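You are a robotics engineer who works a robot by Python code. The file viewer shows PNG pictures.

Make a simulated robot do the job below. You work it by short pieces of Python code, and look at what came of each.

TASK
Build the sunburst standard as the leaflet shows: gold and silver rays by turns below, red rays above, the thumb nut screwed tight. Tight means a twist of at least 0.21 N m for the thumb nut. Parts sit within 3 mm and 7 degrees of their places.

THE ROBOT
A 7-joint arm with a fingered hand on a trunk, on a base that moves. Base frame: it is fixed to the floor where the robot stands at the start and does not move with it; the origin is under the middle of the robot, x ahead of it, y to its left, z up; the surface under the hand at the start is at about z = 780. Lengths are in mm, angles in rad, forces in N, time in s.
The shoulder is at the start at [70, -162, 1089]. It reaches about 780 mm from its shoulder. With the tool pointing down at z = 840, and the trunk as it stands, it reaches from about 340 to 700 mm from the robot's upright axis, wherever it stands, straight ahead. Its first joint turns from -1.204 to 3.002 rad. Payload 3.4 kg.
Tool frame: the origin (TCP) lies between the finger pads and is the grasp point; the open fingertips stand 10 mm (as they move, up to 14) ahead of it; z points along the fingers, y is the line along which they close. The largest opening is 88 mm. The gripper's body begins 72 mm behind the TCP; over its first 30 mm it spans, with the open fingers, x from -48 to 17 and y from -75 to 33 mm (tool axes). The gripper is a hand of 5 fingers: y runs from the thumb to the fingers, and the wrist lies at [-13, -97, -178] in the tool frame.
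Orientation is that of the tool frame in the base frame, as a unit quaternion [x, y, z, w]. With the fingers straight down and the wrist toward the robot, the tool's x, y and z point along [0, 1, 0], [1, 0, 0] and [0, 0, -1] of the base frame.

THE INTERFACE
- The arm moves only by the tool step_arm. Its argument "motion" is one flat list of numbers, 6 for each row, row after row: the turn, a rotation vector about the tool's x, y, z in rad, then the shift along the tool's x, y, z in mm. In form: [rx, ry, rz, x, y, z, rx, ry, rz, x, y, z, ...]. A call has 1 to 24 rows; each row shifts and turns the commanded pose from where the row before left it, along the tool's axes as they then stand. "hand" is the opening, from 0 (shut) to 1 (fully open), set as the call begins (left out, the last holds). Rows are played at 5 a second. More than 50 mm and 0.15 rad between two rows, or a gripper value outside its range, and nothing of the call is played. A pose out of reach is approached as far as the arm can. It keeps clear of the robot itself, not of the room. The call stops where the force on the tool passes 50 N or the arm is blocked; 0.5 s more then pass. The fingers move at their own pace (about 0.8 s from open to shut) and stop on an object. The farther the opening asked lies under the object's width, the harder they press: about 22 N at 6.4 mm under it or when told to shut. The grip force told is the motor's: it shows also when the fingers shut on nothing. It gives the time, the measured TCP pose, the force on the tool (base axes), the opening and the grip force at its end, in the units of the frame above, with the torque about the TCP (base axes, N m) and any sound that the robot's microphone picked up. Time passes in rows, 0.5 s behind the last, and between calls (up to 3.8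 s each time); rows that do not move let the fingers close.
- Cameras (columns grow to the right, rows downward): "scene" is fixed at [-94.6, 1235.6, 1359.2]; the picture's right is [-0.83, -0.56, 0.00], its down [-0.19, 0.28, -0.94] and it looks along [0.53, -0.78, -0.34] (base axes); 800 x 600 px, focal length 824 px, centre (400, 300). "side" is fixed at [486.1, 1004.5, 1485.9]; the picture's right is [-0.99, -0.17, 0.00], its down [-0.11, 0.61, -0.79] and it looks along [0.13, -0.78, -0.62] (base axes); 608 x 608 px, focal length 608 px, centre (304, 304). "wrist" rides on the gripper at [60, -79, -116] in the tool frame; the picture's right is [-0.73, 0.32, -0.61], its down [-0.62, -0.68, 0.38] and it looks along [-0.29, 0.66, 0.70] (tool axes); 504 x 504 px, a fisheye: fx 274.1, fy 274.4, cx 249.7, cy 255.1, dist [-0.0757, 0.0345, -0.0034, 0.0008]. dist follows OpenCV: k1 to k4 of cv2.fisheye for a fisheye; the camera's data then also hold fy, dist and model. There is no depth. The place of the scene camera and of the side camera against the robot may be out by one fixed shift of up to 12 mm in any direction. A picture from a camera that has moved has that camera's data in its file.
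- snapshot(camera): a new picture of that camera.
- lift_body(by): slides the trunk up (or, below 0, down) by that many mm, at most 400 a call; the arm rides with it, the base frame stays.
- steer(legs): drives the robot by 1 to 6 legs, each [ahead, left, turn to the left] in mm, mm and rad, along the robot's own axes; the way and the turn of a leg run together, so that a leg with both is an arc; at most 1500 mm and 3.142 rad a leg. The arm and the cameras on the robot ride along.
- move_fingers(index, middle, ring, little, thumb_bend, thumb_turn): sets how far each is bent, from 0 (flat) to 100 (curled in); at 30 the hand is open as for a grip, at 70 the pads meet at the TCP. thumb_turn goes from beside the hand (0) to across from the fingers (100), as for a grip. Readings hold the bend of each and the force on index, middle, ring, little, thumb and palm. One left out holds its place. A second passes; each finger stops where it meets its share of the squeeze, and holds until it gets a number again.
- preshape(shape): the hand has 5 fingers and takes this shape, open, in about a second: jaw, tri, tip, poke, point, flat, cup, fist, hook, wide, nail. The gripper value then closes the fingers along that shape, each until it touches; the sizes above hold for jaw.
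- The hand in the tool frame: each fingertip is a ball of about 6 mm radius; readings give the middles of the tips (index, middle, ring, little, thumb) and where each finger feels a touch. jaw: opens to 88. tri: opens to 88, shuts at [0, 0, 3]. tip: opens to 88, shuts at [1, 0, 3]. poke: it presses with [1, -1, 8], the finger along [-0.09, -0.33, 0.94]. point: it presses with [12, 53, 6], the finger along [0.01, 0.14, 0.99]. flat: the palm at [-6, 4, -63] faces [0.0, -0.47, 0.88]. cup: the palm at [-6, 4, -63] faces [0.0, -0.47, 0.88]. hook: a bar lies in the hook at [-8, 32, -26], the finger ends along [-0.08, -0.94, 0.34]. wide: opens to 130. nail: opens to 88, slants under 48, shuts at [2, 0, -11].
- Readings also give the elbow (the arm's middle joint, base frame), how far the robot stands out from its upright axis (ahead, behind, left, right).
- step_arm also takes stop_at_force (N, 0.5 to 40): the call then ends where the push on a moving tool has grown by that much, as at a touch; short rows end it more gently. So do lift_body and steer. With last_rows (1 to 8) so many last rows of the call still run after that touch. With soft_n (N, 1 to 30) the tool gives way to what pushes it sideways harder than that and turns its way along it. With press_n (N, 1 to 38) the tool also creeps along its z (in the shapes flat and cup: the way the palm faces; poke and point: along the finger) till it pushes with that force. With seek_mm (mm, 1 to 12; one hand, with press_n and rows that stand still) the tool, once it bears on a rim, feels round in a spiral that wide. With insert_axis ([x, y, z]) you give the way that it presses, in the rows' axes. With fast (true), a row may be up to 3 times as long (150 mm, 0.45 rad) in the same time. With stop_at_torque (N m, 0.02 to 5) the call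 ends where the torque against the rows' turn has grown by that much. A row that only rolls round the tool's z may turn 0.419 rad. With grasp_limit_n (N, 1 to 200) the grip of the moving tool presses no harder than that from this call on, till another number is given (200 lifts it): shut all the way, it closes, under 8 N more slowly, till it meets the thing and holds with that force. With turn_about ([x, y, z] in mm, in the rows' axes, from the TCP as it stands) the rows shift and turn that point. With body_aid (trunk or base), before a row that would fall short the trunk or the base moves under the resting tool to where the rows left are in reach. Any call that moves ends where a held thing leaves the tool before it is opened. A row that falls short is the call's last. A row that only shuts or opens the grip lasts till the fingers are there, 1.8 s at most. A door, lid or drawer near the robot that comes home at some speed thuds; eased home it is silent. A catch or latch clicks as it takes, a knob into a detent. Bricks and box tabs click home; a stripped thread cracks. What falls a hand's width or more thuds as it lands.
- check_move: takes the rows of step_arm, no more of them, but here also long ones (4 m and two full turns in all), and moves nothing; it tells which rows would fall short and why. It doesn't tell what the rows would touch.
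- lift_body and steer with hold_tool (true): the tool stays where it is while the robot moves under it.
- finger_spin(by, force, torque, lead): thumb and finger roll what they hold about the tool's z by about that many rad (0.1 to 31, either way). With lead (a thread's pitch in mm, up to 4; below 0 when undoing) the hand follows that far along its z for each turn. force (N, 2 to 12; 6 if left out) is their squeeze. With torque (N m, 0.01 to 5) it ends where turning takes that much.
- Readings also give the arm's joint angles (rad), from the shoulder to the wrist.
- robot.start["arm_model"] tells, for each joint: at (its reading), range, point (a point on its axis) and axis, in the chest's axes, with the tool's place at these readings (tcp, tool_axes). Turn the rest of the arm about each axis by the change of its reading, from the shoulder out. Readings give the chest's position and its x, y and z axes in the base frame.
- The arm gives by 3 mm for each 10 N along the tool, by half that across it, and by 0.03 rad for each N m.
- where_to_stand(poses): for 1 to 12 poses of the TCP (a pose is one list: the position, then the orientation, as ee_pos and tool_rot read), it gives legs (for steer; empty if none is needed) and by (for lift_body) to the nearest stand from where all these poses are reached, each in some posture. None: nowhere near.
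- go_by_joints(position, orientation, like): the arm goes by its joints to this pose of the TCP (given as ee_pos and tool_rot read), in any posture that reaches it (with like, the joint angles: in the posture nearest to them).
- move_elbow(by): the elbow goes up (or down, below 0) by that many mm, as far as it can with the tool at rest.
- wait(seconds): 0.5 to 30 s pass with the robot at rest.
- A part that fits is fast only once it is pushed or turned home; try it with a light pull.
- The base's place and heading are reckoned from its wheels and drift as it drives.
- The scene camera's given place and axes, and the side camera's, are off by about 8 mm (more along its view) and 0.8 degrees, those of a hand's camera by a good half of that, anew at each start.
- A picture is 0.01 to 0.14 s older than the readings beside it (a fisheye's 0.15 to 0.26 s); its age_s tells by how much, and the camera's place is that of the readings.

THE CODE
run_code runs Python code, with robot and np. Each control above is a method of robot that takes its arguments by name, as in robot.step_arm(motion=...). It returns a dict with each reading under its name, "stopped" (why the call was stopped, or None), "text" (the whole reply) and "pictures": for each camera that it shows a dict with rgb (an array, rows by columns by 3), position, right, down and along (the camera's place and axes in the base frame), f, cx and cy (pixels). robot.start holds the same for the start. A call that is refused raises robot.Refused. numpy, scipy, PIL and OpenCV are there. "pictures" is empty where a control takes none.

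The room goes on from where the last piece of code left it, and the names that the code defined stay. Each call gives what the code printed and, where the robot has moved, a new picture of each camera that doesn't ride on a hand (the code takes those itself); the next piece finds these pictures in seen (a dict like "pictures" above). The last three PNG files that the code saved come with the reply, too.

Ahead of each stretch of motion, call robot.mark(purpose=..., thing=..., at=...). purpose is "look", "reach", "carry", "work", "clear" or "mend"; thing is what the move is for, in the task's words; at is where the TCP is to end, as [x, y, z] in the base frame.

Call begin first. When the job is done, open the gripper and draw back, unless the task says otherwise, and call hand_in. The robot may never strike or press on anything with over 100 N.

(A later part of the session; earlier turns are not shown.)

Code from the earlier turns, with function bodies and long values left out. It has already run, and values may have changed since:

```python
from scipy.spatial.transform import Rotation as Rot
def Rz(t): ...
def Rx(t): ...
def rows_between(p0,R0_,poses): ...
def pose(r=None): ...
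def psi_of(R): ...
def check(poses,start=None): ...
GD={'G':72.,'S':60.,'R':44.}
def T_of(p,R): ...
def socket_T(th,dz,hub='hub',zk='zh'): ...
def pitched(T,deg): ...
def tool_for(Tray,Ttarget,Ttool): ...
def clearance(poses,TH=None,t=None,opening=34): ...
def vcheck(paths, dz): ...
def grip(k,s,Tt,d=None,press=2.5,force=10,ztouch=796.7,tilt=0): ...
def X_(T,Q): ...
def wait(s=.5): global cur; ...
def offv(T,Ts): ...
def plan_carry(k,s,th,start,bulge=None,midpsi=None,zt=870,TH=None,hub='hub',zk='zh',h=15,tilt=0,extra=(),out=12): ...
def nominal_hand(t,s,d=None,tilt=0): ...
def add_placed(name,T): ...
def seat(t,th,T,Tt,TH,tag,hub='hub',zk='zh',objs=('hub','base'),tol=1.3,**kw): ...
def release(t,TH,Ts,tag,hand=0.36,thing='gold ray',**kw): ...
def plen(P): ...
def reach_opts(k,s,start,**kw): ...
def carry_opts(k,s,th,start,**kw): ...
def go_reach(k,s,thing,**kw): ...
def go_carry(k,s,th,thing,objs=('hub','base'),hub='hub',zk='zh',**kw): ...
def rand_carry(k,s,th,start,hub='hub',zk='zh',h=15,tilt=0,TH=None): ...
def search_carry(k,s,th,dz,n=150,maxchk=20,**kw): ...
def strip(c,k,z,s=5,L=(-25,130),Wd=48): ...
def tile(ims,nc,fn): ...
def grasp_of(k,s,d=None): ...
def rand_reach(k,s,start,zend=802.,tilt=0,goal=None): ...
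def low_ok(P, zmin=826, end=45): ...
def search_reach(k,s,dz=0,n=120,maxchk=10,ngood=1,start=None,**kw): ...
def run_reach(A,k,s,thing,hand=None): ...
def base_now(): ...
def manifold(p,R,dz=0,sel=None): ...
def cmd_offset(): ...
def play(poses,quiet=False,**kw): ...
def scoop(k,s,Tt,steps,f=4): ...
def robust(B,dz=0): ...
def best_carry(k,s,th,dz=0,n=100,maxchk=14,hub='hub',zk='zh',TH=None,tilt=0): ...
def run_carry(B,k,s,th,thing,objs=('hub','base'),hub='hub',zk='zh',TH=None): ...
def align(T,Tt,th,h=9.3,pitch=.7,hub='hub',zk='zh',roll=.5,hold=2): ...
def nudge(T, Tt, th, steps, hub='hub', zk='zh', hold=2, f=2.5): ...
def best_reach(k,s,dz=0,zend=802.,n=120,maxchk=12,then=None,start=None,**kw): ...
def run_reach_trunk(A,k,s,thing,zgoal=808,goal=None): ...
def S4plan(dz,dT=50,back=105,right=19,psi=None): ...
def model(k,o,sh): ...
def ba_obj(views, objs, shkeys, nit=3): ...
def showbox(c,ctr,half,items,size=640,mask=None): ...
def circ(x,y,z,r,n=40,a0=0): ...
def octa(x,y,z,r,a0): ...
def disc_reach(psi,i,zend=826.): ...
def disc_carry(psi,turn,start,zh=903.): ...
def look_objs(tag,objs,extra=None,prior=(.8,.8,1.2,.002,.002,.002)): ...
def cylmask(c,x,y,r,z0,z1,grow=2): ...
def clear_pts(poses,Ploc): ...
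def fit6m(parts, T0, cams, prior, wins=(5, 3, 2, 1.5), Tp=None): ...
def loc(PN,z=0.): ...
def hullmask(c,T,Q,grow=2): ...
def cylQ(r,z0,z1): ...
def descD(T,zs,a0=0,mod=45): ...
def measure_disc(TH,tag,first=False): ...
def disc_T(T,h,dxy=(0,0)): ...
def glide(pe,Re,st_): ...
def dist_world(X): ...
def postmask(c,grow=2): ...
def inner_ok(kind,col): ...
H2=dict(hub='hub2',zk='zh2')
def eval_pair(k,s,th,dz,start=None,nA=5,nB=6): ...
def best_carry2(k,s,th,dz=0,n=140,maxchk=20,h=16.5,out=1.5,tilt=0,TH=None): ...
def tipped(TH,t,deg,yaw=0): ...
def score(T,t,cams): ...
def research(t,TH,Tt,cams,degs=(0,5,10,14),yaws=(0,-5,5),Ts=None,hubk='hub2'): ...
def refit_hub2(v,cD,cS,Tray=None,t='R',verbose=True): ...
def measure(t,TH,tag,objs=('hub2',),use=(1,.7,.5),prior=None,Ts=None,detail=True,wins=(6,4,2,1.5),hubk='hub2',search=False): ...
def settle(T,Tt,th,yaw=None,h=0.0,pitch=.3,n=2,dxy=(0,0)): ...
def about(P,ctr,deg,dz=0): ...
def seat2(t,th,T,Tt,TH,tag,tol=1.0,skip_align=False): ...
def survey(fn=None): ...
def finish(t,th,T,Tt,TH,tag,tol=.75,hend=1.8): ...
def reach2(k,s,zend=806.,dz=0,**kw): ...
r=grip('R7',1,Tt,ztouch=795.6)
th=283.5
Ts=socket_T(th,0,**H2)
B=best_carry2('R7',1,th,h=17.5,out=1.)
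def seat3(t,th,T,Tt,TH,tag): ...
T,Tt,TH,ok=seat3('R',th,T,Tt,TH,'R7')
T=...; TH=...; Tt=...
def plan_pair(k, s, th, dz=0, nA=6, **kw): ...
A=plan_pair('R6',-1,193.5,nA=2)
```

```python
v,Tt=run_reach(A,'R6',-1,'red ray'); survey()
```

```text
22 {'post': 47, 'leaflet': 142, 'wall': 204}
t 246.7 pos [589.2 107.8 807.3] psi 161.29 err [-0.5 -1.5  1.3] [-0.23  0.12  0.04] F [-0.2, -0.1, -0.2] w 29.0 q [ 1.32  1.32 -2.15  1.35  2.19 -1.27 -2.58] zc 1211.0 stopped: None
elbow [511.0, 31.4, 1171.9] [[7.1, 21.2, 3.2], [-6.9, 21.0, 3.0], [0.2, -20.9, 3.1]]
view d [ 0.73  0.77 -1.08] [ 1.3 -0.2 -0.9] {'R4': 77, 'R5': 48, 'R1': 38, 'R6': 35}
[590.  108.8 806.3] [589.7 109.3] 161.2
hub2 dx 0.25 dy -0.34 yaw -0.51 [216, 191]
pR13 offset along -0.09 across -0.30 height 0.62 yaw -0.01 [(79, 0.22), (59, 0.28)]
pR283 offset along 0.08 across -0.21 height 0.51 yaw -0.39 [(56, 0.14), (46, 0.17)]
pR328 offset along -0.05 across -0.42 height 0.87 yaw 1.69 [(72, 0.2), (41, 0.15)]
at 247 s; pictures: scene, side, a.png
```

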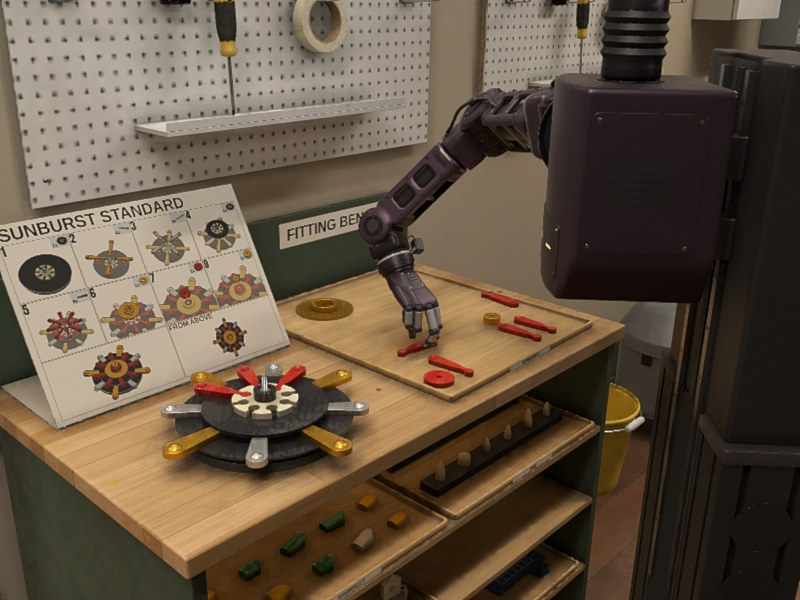

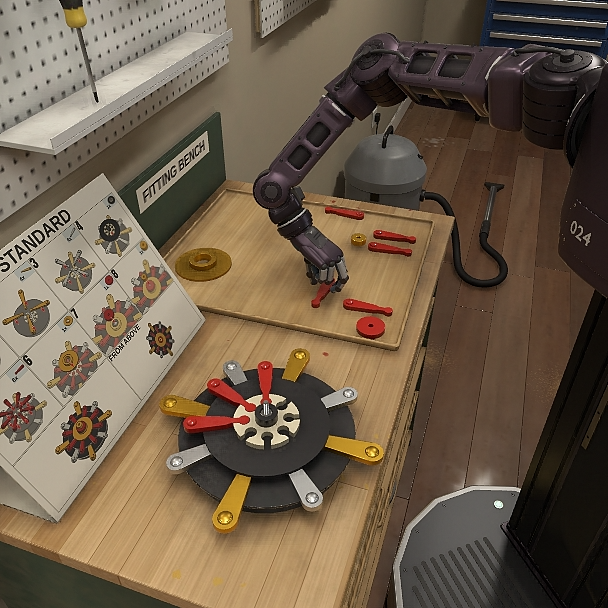

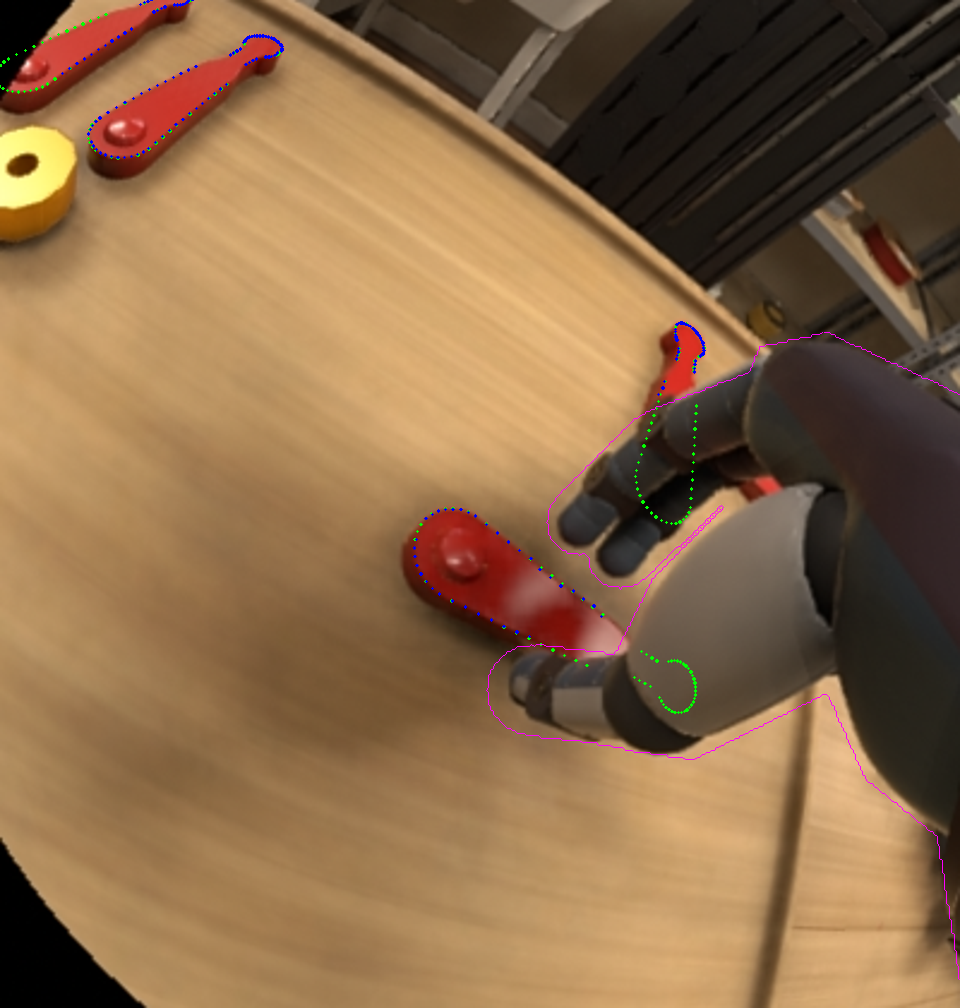

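```python
GD['R']=52
r=grip('R6',-1,Tt,ztouch=795.4)
assert r['finger forces'][4]>5
th=193.5; Ts=socket_T(th,0,**H2); B=best_carry2('R6',-1,th,h=17.5,out=1.)
print(np.array([[*q,psi_of(Q)] for q,Q in B]).round(0))
T,Tt,TH,v,cams=run_carry(B,'R6',-1,th,'red ray',objs=('hub2',),**H2)
```

```text
t 248.3 [586.4, 102.0, 796.8] F [-0.7, -0.1, 3.8] M [-0.02, -0.03, -0.01] w 29.4 grip 0.1 [1.5, 0.0, 0.0, 0.0, 2.8, 0.1] tips [[7.8, 20.2, 3.5], [-6.9, 21.0, 3.0], [1.1, -21.0, 1.9]] touch [[8.7, 20.9, 9.6], None, None, None, [4.1, -23.4, 10.2]] None {'mean force': [0.25, -0.08, 2.02]}
t 249.7 [586.1, 101.3, 797.0] F [-0.7, -0.7, 0.0] M [-0.01, 0.01, 0.03] w 15.1 grip 9.6 [6.1, 3.4, 0.1, 0.0, 8.8, 0.0] tips [[6.1, 11.4, 3.6], [-6.9, 13.0, 2.7], [0.5, -15.2, 2.4]] touch [[7.1, 8.6, 4.3], [-7.6, 8.3, 3.5], None, None, [0.8, -10.4, 3.0]] None {'mean force': [0.73, -0.28, 2.84]}
carry 0 18.9 [[586.0, 101.0, 845.0, 161.0], [578.0, 253.0, 866.0, 123.0], [511.0, 441.0, 873.0, 100.0]] 9 
[[586. 101. 803. 161.]
 [586. 106. 822. 160.]
 [584. 134. 844. 153.]
 [583. 163. 853. 146.]
 [581. 192. 857. 138.]
 [577. 226. 861. 131.]
 [570. 264. 865. 124.]
 [560. 302. 867. 118.]
 [547. 340. 869. 113.]
 [535. 377. 870. 108.]
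 [528. 416. 866. 103.]
 [535. 443. 857. 101.]
 [545. 449. 849. 100.]
 [545. 449. 849. 100.]
 [545. 449. 849. 100.]]
t 252.8 pos [545.2 449.2 845.5] psi 100.21 err [ 0.5  0.6 -3.4] [-0.11 -0.01 -0.11] F [0.3, -0.6, 0.7] w 14.1 q [ 1.4   0.93 -2.07  1.97  1.28 -0.4  -0.13] zc 1213.3 stopped: None
[5.5, 3.8, 0.0, 0.1, 9.2, 0.0] [[8.4, 8.1, 2.6], [-6.6, 7.9, 2.2], None, None, [1.2, -11.5, 3.2]] elbow [573.7, 137.2, 1163.5]
hub2 dx 0.29 dy -0.32 yaw -0.49 [178, 129]
view d [ 0.25  0.11 -0.07] [-0.1  0.1  0.5] {'hub2': 104} tool [52.19 -2.09 14.97]
  fixed  offset along 0.89 across -2.08 height 14.46 yaw 2.09 8 pitch(ball down+) -1.39 roll 2.15 [0.27 0.62 0.51] [(36, 0.18), (52, 0.1)]
  all    offset along 0.93 across -2.18 height 14.54 yaw 1.65 1 pitch(ball down+) -1.12 roll 1.76 [0.13 0.57 0.46] [(22, 0.17), (36, 0.21), (51, 0.11)]
  scores [63, 62, 62, 62, 62, 34]
  in hand: ball [-51.2   2.4   0.4] grasp pt [ 0.6 -1.4  1.4]
at 253 s; pictures: scene, side, a.png
```

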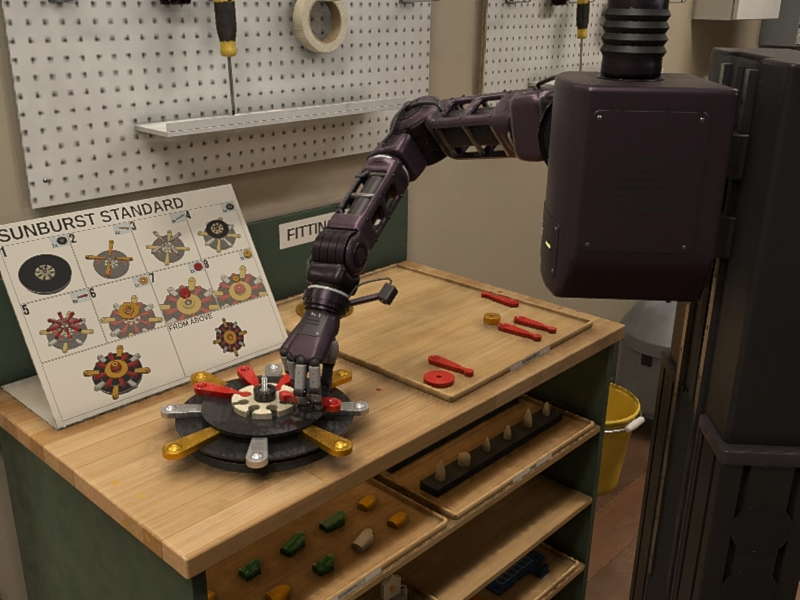

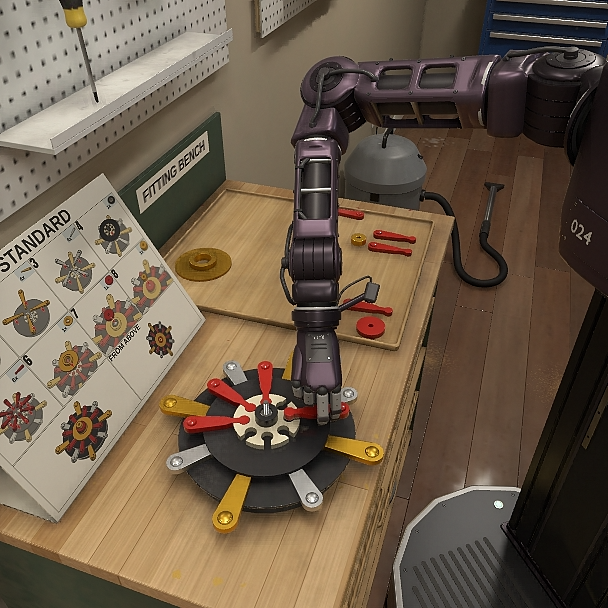

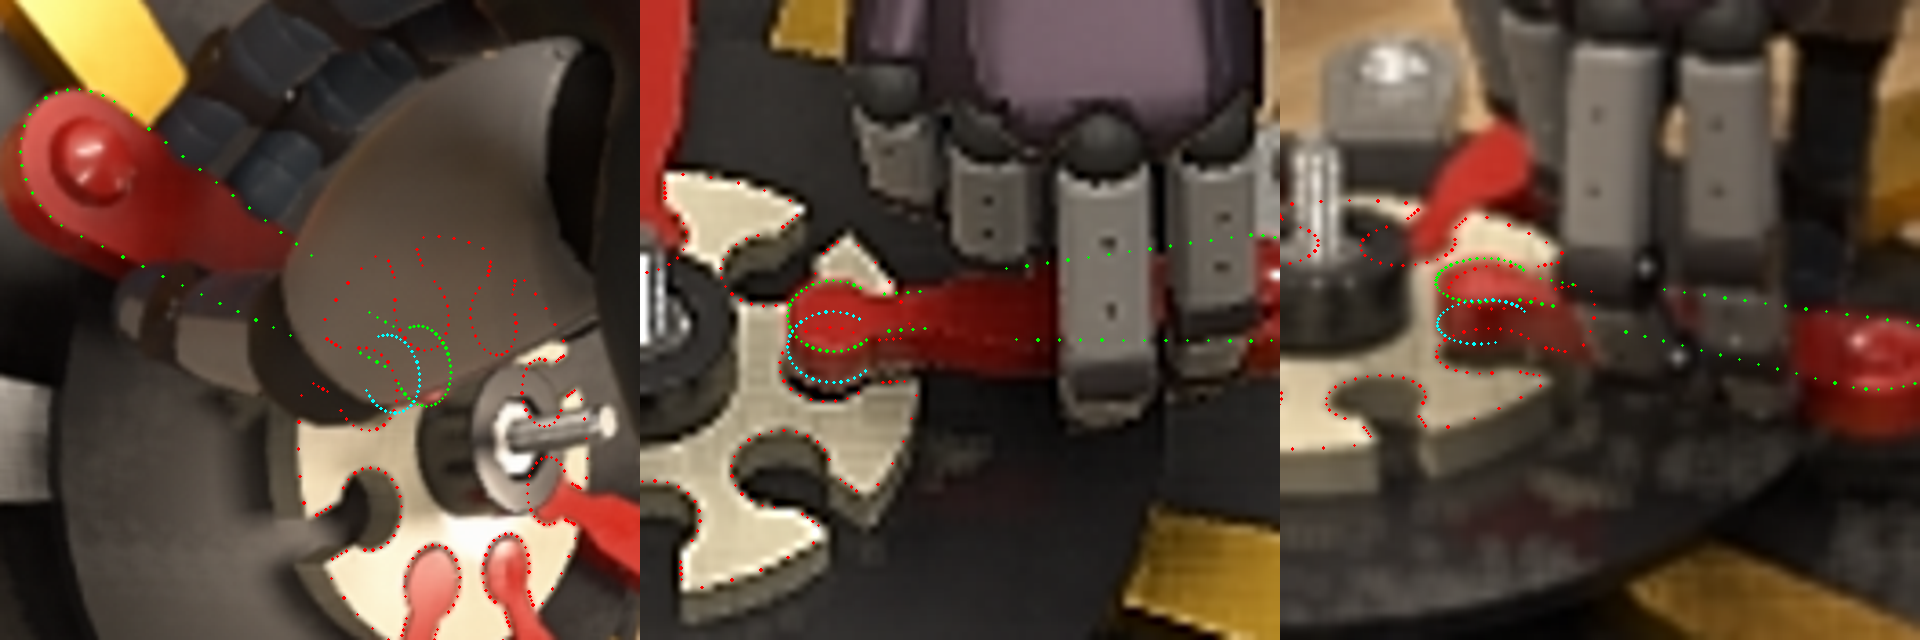

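```python
def maybe_release(ok,tag,name):
    global T,Tt,TH
    Ts=socket_T(th,0,**H2)
    if ok and offv(T,Ts)[2]<3.3 and abs(np.degrees(np.arctan2(*(Ts[:3,:3].T@T[:3,0])[[1,0]])))<1.7:
        T,Tt,TH,v,cams=release('R',TH,Ts,tag,hand=0.33,thing='red ray'); add_placed(name,T); print('released')
T,Tt,TH,ok=seat3('R',th,T,Tt,TH,'R6'); print(ok)
maybe_release(ok,'R6rel','pR193')
```

```text
t 253.7 pos [547.7 448.4 844.2] psi 98.36 err [ 1.4 -0.3  0.2] [ 0.16 -0.   -0.19] F [0.8, 0.3, 0.6] w 14.0 q [ 1.4   0.93 -2.08  1.95  1.38 -0.38 -0.19] zc 1213.3 stopped: None
hub2 dx 0.30 dy -0.31 yaw -0.48 [167, 123]
view d [-0.16  0.4   0.16] [ 0.3 -0.2  1. ] {'hub2': 99} tool [50.26 -1.21 13.96]
  fixed  offset along -0.75 across -1.37 height 11.62 yaw 1.47 8 pitch(ball down+) 1.08 roll 1.68 [0.29 0.62 0.48] [(38, 0.18), (52, 0.09)]
  all    offset along -0.83 across -1.34 height 11.57 yaw 1.31 5 pitch(ball down+) 1.25 roll 0.92 [0.13 0.6  0.44] [(21, 0.11), (38, 0.18), (52, 0.09)]
  scores [63, 62, 62, 62, 62, 37]
  in hand: ball [-51.    4.    0.3] grasp pt [ 0.7 -1.1  1.3]
t 254.5 pos [547.3 447.9 842.9] psi 98.47 err [0.  0.7 0.4] [ 0.   -0.    0.11] F [-0.2, 0.5, -0.5] w 14.0 q [ 1.4   0.93 -2.08  1.95  1.38 -0.37 -0.2 ] zc 1213.3 stopped: None
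hub2 dx 0.29 dy -0.31 yaw -0.49 [168, 120]
view d [ 0.18 -0.35 -0.19] [-0.5  0.  -0. ] {'hub2': 94} tool [50.56  0.17 12.23]
  fixed  offset along -0.54 across -0.59 height 9.71 yaw 2.26 0 pitch(ball down+) 1.03 roll 1.04 [0.28 0.64 0.54] [(37, 0.09), (50, 0.11)]
  all    offset along -0.80 across -0.45 height 9.54 yaw 1.90 6 pitch(ball down+) 1.42 roll 0.37 [0.14 0.63 0.51] [(21, 0.13), (37, 0.1), (49, 0.14)]
  scores [59, 58, 58, 58, 48, 33]
  in hand: ball [-51.2   4.4   0.6] grasp pt [ 0.5 -1.2  1.4]
False
at 255 s; pictures: scene, side, a.png
```

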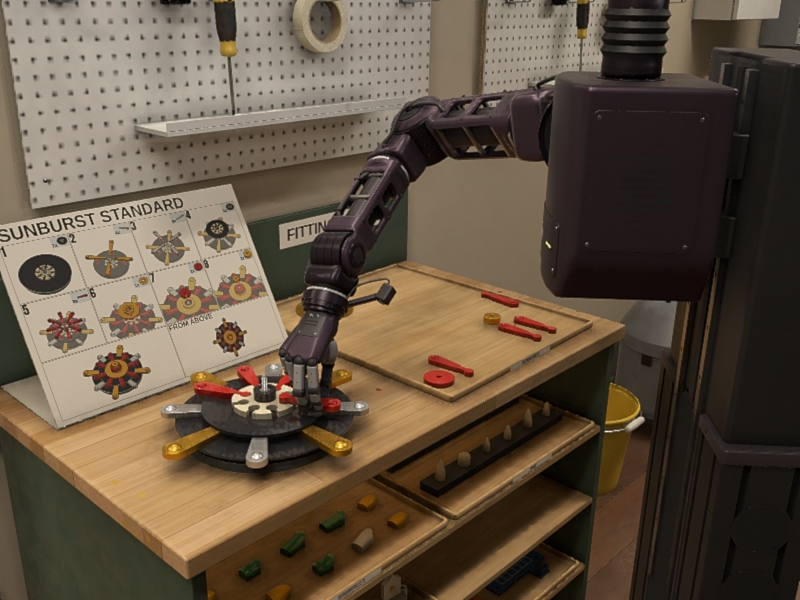

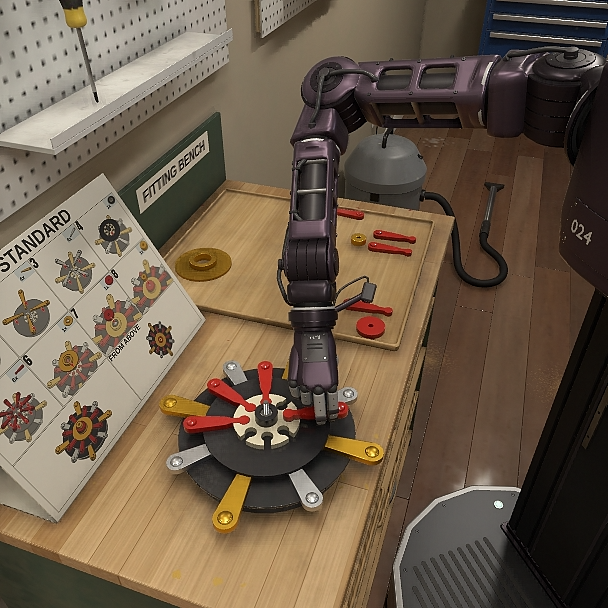

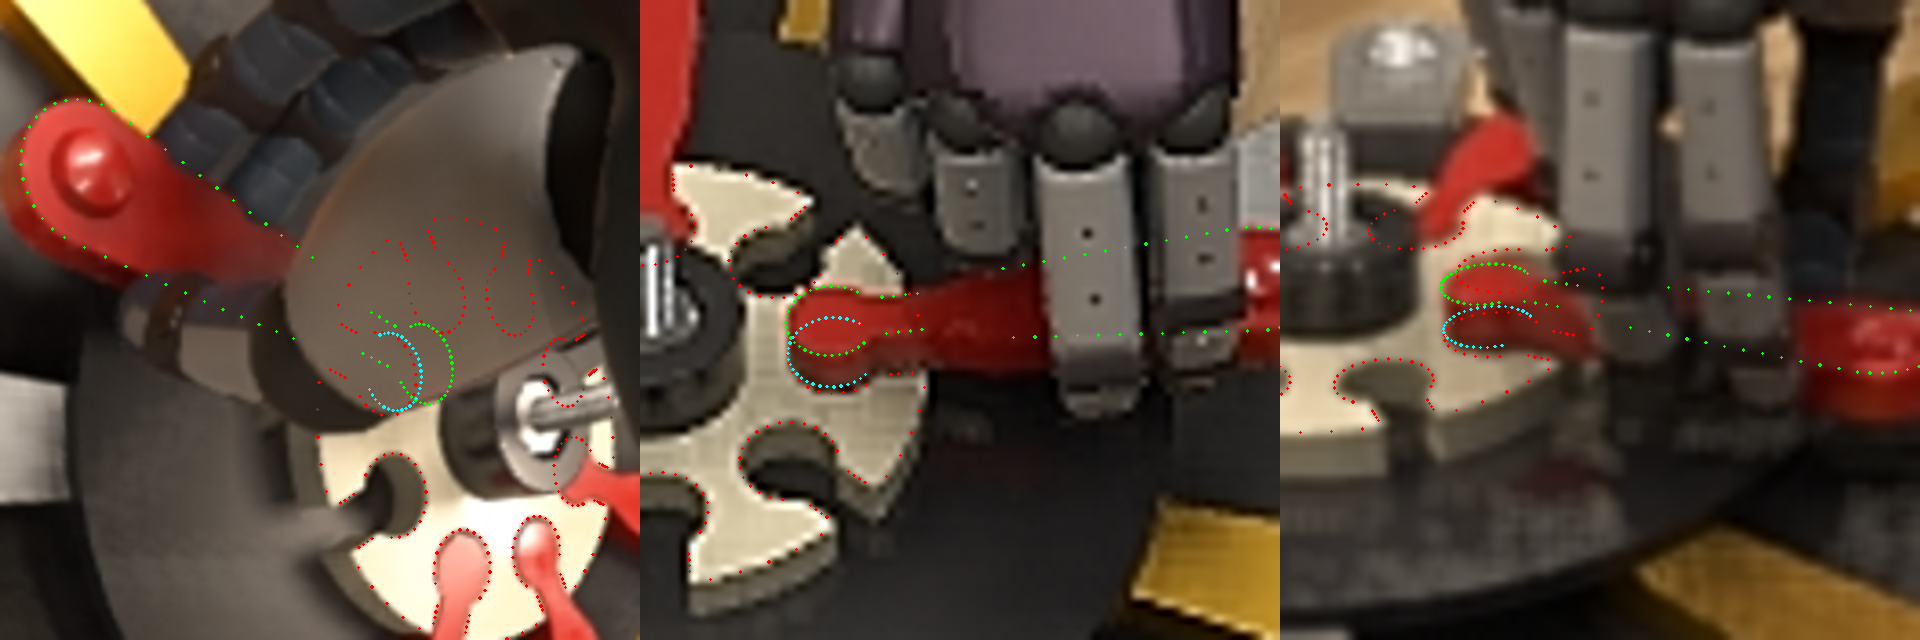

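```python
def down(t,th,T,Tt,TH,tag,hend=1.8,k=.15):
    Ts=socket_T(th,0,**H2); o=offv(T,Ts); pt=np.degrees(np.arcsin(T[2,0])); P=[]; yw=np.arctan2(*(Ts[:3,:3].T@T[:3,0])[[1,0]])
    hs=[o[2]-.2]+[h for h in (8.6,6.6,4.2) if h<o[2]-.6]+[hend]
    for h in hs:
        f=float(np.clip((7.5-h)/(7.5-hend),0,1))
        Tg=pitched(socket_T(th,h,**H2)@T_of([o[0]*k,o[1]*k,0],Rz(yw*(1-f)*.7)),pt+(1.-pt)*f)@T_of(np.zeros(3),Rx(np.arcsin(T[2,1]))); P.append(tool_for(T,Tg,Tt))
    r=play(P+[P[-1]],stop_at_force=2.5); print(r['finger forces'],r.get('touch'))
    T,Tt,TH,v,cams=measure(t,TH,tag+'dn',Ts=Ts)
    return T,Tt,TH,offv(T,socket_T(th,0,**H2))[2]<5.5
T,Tt,TH,ok=down('R',th,T,Tt,TH,'R6'); print(ok)
maybe_release(ok,'R6rel','pR193')
```

```text
t 256.1 pos [546.2 448.4 835.4] psi 96.76 err [-0.1 -0.7  0.6] [-0.21 -0.16  0.18] F [0.2, 0.3, 0.7] w 14.1 q [ 1.35  0.93 -2.05  1.95  1.24 -0.38 -0.07] zc 1213.3 stopped: None
[5.8, 4.0, 0.0, 0.1, 9.7, 0.0] [[7.2, 8.2, 3.1], [-7.9, 8.1, 2.7], None, None, [0.7, -9.8, 3.2]]
hub2 dx 0.07 dy -0.49 yaw 0.18 [168, 117]
view d [ 0.08  0.23 -0.4 ] [-0.2  0.4  0.8] {'hub2': 94} tool [51.3  -2.35  4.53]
  fixed  offset along 0.22 across 0.54 height 2.51 yaw -2.01 9 pitch(ball down+) 0.08 roll 0.33 [0.28 0.65 0.52] [(39, 0.09), (49, 0.21)]
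  all    offset along 0.01 across 0.58 height 2.43 yaw -2.33 2 pitch(ball down+) 0.45 roll 0.73 [0.13 0.58 0.47] [(22, 0.09), (38, 0.11), (47, 0.27)]
  scores [63, 62, 62, 62, 62, 58]
  in hand: ball [-51.3   3.1   0.5] grasp pt [ 0.5 -0.9  1.7]
True
at 256 s; pictures: scene, side, a.png
```

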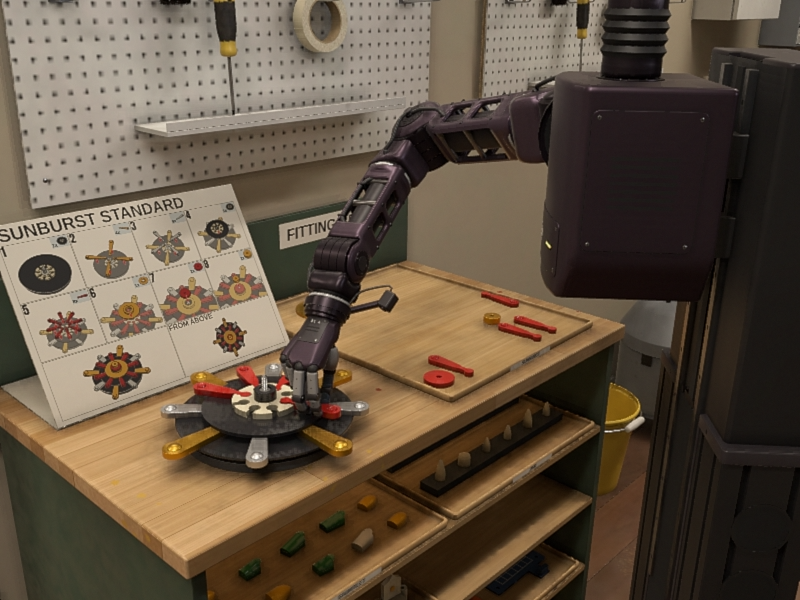

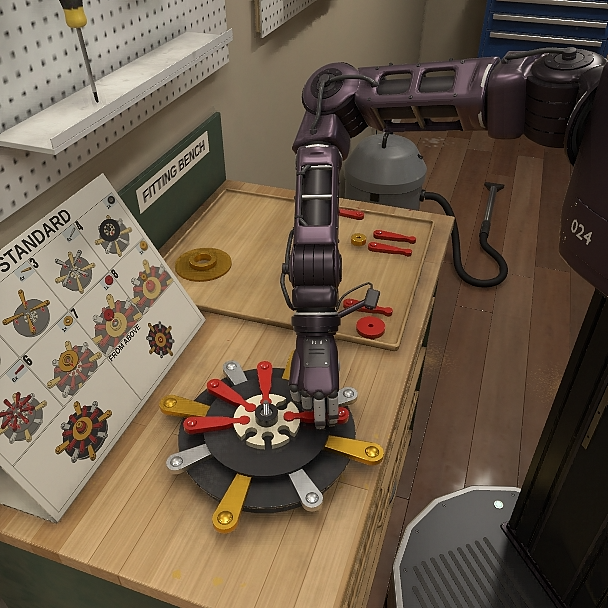

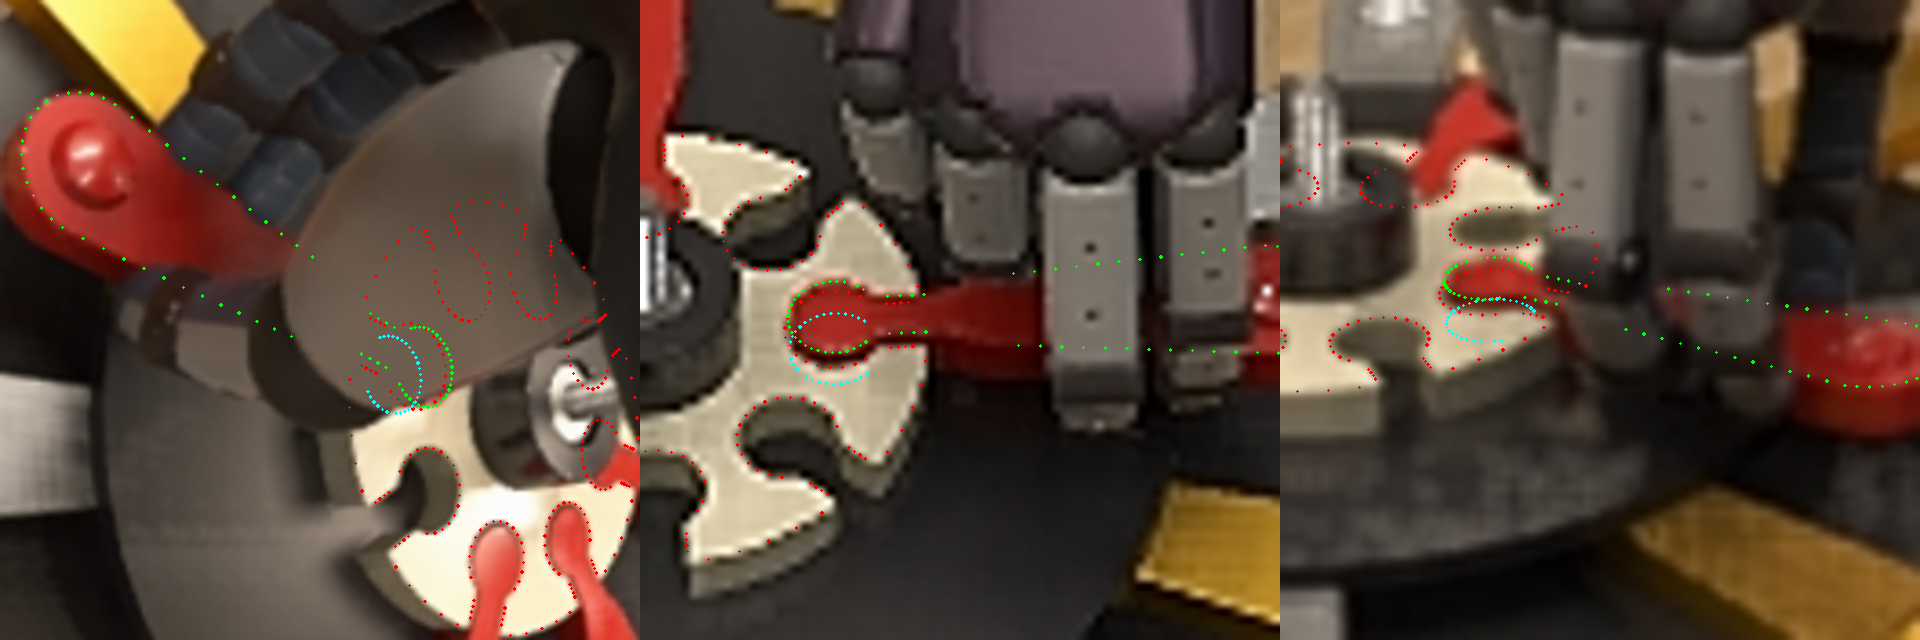

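```python
r=settle(T,Tt,th,h=2.0,pitch=1.0,yaw=-.7,dxy=(0,.15),n=1)
T,Tt,TH,v,cams=release('R',TH,Ts,'R6rel',hand=0.33,thing='red ray'); add_placed('pR193',T)
A=plan_pair('R4',-1,148.5,nA=3)
if A: print(np.array([[*q,psi_of(Q)] for q,Q in A]).round(0))
```

```text
t 256.8 pos [546.3 446.7 836. ] psi 98.24 err [-0.1 -0.7  0.5] [-0.15  0.07 -0.13] F [0.6, 0.8, -0.5] w 13.2 q [ 1.38  0.92 -2.09  1.93  1.37 -0.35 -0.2 ] zc 1213.3 stopped: None
t 258.4 [546.3, 446.8, 836.1] F [0.6, 0.1, 0.0] M [0.02, -0.03, -0.03] w 28.4 grip 0.0 [0.0, 0.0, 0.1, 0.1, 0.1, 0.2] tips [[7.9, 20.2, 4.3], [-7.5, 20.4, 3.1], [-0.6, -21.7, 2.5]] touch None None {'mean force': [-0.11, 0.04, 0.1]}
hub2 dx -0.16 dy -0.41 yaw 0.37 [165, 120]
view d [-0.26  0.62 -0.62] [0.1 1.  1.2] {'hub2': 95} tool [51.71 -1.43  5.01]
  fixed  offset along 0.10 across 1.38 height -0.21 yaw -1.46 6 pitch(ball down+) 0.16 roll -1.59 [0.29 0.71 0.55] [(40, 0.18), (45, 0.16)]
  all    offset along 0.03 across 0.15 height 0.58 yaw -0.73 4 pitch(ball down+) -0.13 roll -0.88 [0.13 0.36 0.32] [(34, 0.1), (40, 0.15), (46, 0.29)]
  scores [69, 69, 69, 69, 69, 68]
  in hand: ball [-51.7   3.2   2.1] grasp pt [ 0.  -1.   4.5]
reach 0 33.2 [[546.0, 447.0, 872.0, 98.0], [532.0, 159.0, 884.0, 44.0], [487.0, -50.0, 850.0, -104.0]] 30 
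pair ok 29 27 8
[[ 546.  447.  844.   98.]
 [ 546.  434.  859.   96.]
 [ 544.  393.  870.   88.]
 [ 542.  353.  874.   80.]
 [ 539.  312.  877.   73.]
 [ 537.  274.  879.   65.]
 [ 535.  244.  879.   57.]
 [ 533.  218.  879.   50.]
 [ 531.  195.  879.   42.]
 [ 529.  174.  878.   34.]
 [ 526.  156.  877.   27.]
 [ 524.  139.  876.   19.]
 [ 522.  123.  875.   11.]
 [ 519.  108.  874.    4.]
 [ 517.   95.  872.   -4.]
 [ 515.   82.  871.  -12.]
 [ 513.   70.  869.  -20.]
 [ 510.   59.  867.  -27.]
 [ 508.   48.  865.  -35.]
 [ 506.   37.  863.  -43.]
 [ 503.   26.  861.  -50.]
 [ 501.   15.  858.  -58.]
 [ 499.    4.  855.  -66.]
 [ 496.   -7.  851.  -73.]
 [ 494.  -18.  846.  -81.]
 [ 492.  -29.  840.  -89.]
 [ 489.  -39.  831.  -97.]
 [ 488.  -48.  819. -102.]
 [ 487.  -50.  806. -104.]]
at 258 s; pictures: scene, side, a.png
```

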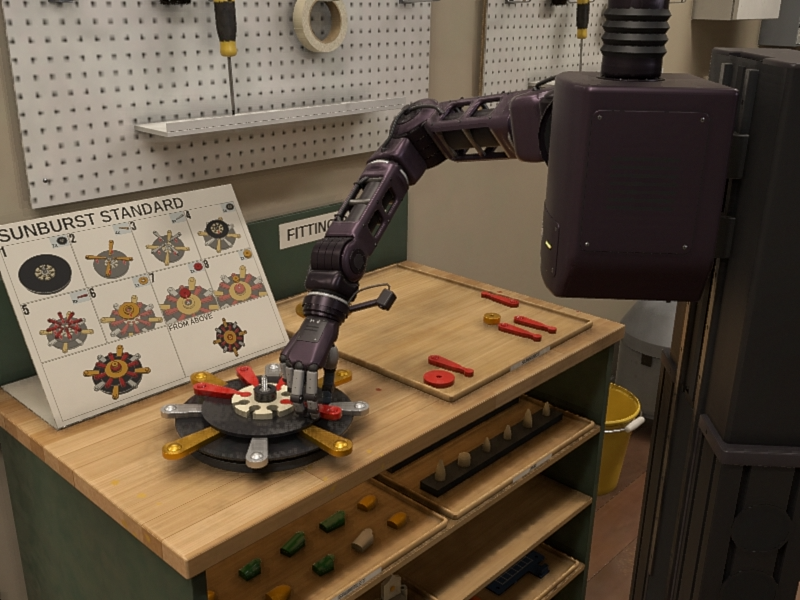

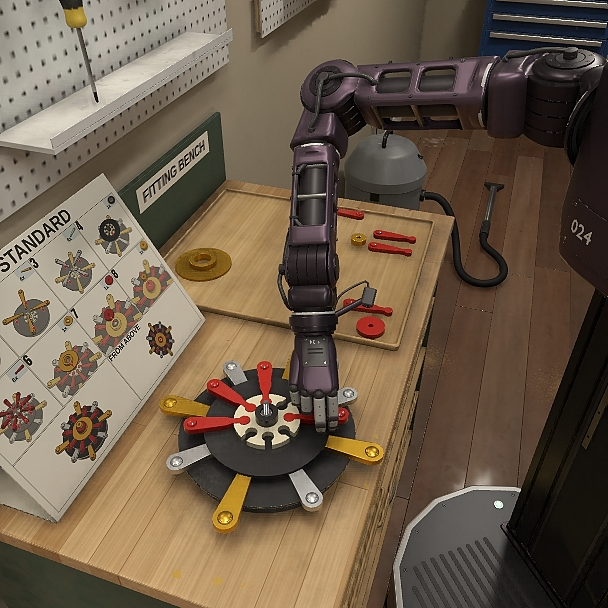

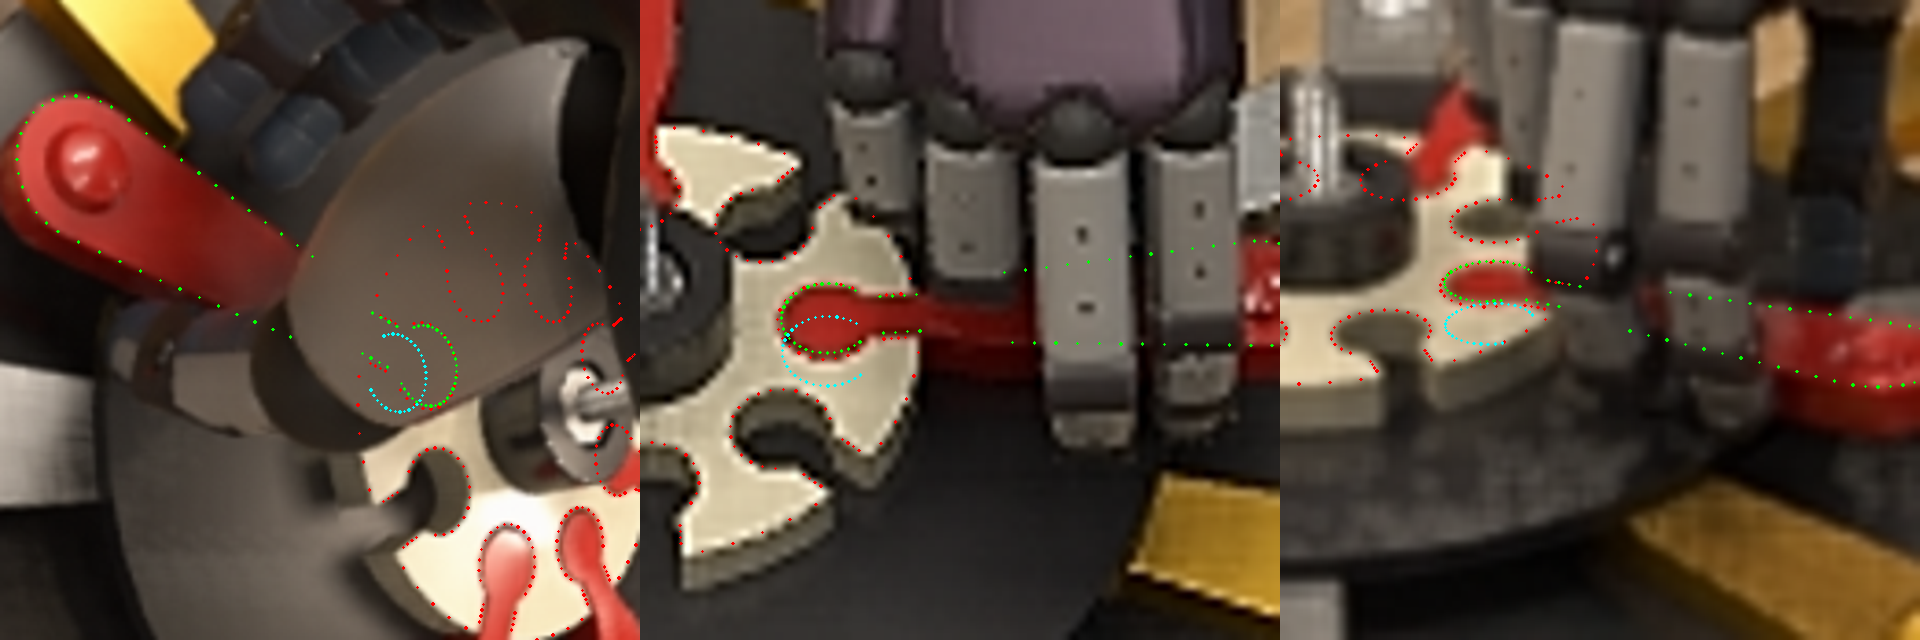

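```python
def resample(P,start,n):
    # the same path in n rows, with the same easing
    Q=[start]+list(P); u=np.linspace(0,len(P),n+1)[1:]; out=[]
    for x in u:
        i=min(int(x),len(P)-1); f=x-i; (p0,R0_),(p1,R1)=Q[i],Q[i+1]
        out.append((p0+(p1-p0)*f,R0_@Rot.from_rotvec(Rot.from_matrix(R0_.T@R1).as_rotvec()*f).as_matrix()))
    return out
_play1=play
def play(poses,quiet=False,**kw):
    poses=list(poses)
    if len(poses)>24 and not any(k in kw for k in('press_n','stop_at_force','soft_n')):
        h=0
        while np.allclose(poses[-1-h][0],poses[-2-h][0]) and np.allclose(poses[-1-h][1],poses[-2-h][1]): h+=1
        h=min(h,2); core=poses[1:len(poses)-h]
        while len(core)>2 and np.allclose(core[-1][0],core[-2][0]): core=core[:-1]
        poses=[poses[0]]+resample(core,poses[0],23-h)+[poses[-1]]*h
        rows=np.array(rows_between(*pose(),poses)).reshape(-1,6); mr=np.linalg.norm(rows[:,:3],axis=1).max(); ms=np.linalg.norm(rows[:,3:],axis=1).max(); print('one call: max %.3f rad %.0f mm'%(mr,ms))
        c_=check(poses); assert not c_,c_
        if mr>.149 or ms>49.5: kw['fast']=True
    return _play1(poses,quiet,**kw)
v,Tt=run_reach(A,'R4',-1,'red ray'); survey()
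```

```text
29 {'post': 25, 'leaflet': 233, 'wall': 322}
one call: max 0.171 rad 52 mm
t 264.4 pos [486.9 -49.  806. ] psi -104.14 err [-0.2  1.2  0. ] [0.13 0.1  0.09] F [0.6, 0.3, -0.1] w 28.2 q [ 1.28  1.77 -2.32  1.97  0.83 -1.24  2.92] zc 1211.8 stopped: None
elbow [394.0, -47.7, 1202.8] [[7.9, 20.2, 4.3], [-7.5, 20.4, 3.1], [-0.6, -21.7, 2.5]]
view d [0.26 0.64 0.04] [ 0.3 -1.6 -1. ] {'R4': 33, 'R8': 77}
[487.3 -48.2 805.9] [487.1 -50.2] -104.2
hub2 dx -0.19 dy -0.42 yaw 0.35 [210, 194]
pR13 offset along -0.03 across -0.36 height 0.58 yaw 0.07 [(79, 0.16), (58, 0.23)]
pR193 offset along -0.05 across 0.29 height 0.29 yaw -0.58 [(75, 0.15), (65, 0.21)]
pR283 offset along -0.04 across -0.50 height 0.54 yaw -0.24 [(56, 0.08), (46, 0.13)]
pR328 offset along -0.03 across -0.41 height 0.83 yaw 1.65 [(73, 0.18), (37, 0.14)]
at 264 s; pictures: scene, side, a.png
```

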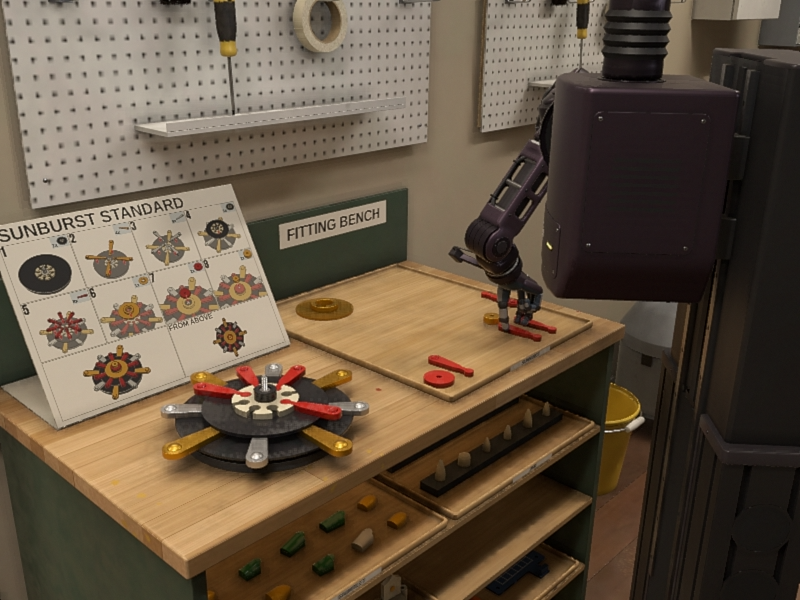

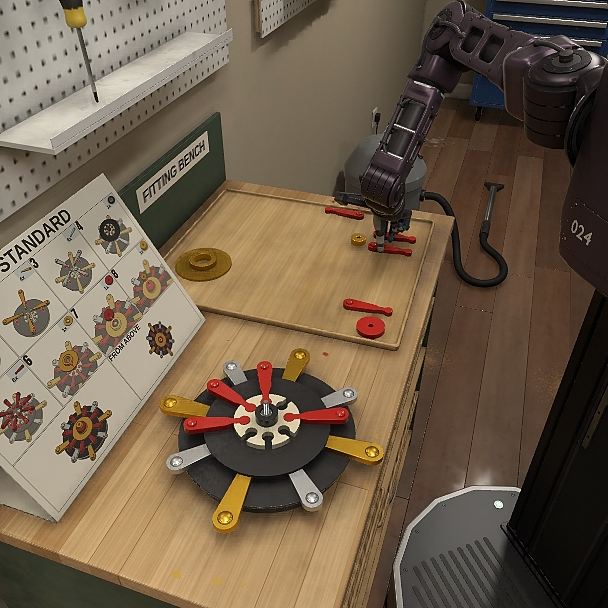

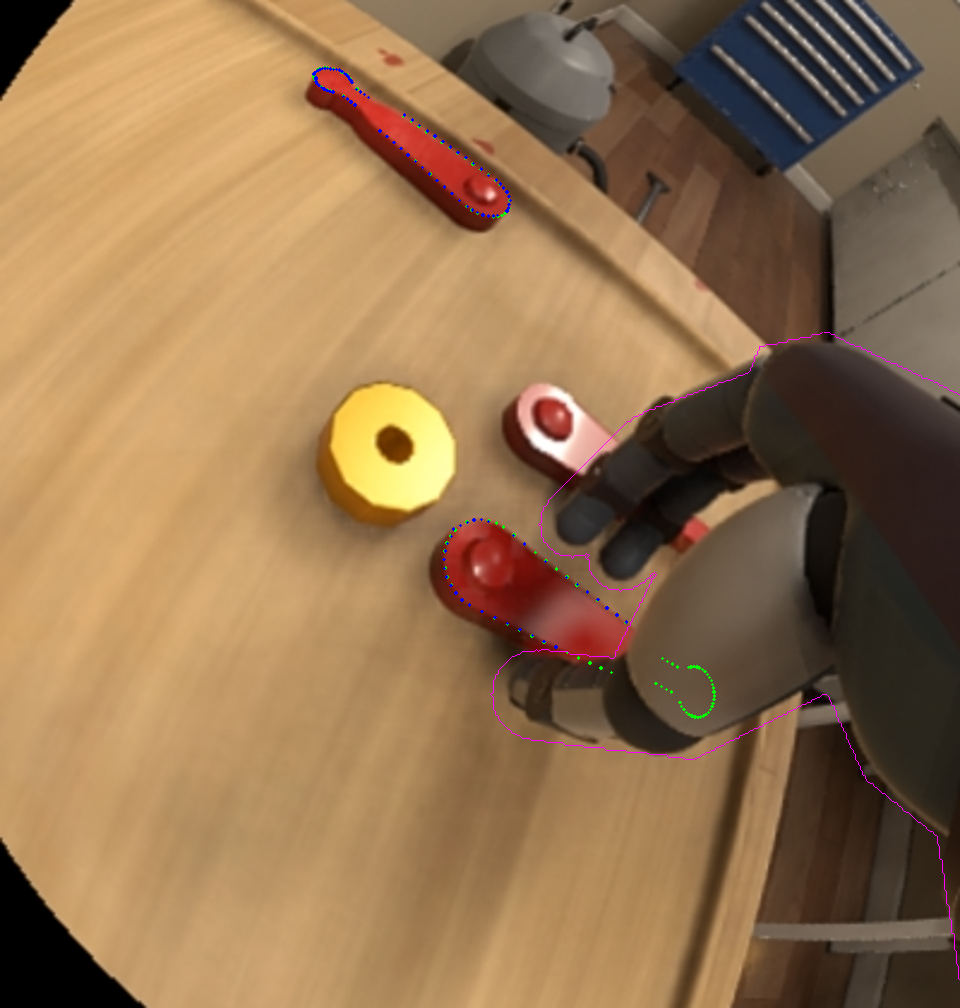

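```python
r=grip('R4',-1,Tt,ztouch=795.4)
assert r['finger forces'][4]>5
th=148.5; Ts=socket_T(th,0,**H2); B=best_carry2('R4',-1,th,h=17.5,out=1.,n=200,maxchk=30)
print(np.array([[*q,psi_of(Q)] for q,Q in B]).round(0))
```

```text
t 266.1 [485.8, -50.5, 794.9] F [0.9, -0.5, 3.4] M [0.09, -0.04, 0.0] w 29.8 grip 0.0 [0.1, 0.1, 0.1, 0.1, 3.9, 0.0] tips [[7.0, 21.3, 2.7], [-7.5, 20.4, 3.1], [-0.2, -20.5, 2.1]] touch [None, None, None, None, [3.4, -24.5, 9.9]] None {'mean force': [0.05, 0.16, 2.1]}
t 267.5 [485.7, -51.1, 795.3] F [-0.3, 0.5, 1.8] M [-0.02, 0.03, 0.02] w 14.5 grip 10.3 [7.7, 4.4, 0.1, 0.1, 10.3, 0.1] tips [[8.7, 11.4, 2.9], [-6.6, 12.2, 2.9], [0.3, -15.0, 1.2]] touch [[7.4, 10.5, 4.2], [-6.4, 8.5, 3.3], None, None, [0.9, -11.2, 2.7]] None {'mean force': [-0.09, 0.31, 3.22]}
carry 0 32.1 [[486.0, -51.0, 845.0, -104.0], [563.0, 216.0, 876.0, -16.0], [522.0, 531.0, 879.0, 56.0]] 9 +0 (row 11: joint 1, 4, 6 at its end (1 is at the shoulder); sh
carry 0 32.1 [[486.0, -51.0, 845.0, -104.0], [578.0, 136.0, 855.0, -21.0], [528.0, 527.0, 883.0, 56.0]] 9 
[[ 486.  -51.  801. -104.]
 [ 488.  -46.  820. -102.]
 [ 497.  -29.  835.  -94.]
 [ 505.  -12.  842.  -87.]
 [ 514.    5.  846.  -79.]
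 [ 522.   22.  848.  -72.]
 [ 530.   39.  850.  -64.]
 [ 538.   57.  851.  -56.]
 [ 545.   76.  852.  -49.]
 [ 551.   98.  853.  -41.]
 [ 556.  121.  855.  -34.]
 [ 559.  146.  856.  -26.]
 [ 561.  173.  858.  -19.]
 [ 562.  202.  860.  -11.]
 [ 561.  233.  862.   -4.]
 [ 560.  266.  865.    4.]
 [ 557.  302.  867.   11.]
 [ 552.  339.  870.   19.]
 [ 548.  377.  872.   27.]
 [ 544.  415.  873.   34.]
 [ 542.  451.  873.   42.]
 [ 542.  487.  869.   49.]
 [ 547.  510.  860.   55.]
 [ 556.  511.  849.   56.]
 [ 556.  511.  849.   56.]
 [ 556.  511.  849.   56.]]
at 267 s; pictures: scene, side
```

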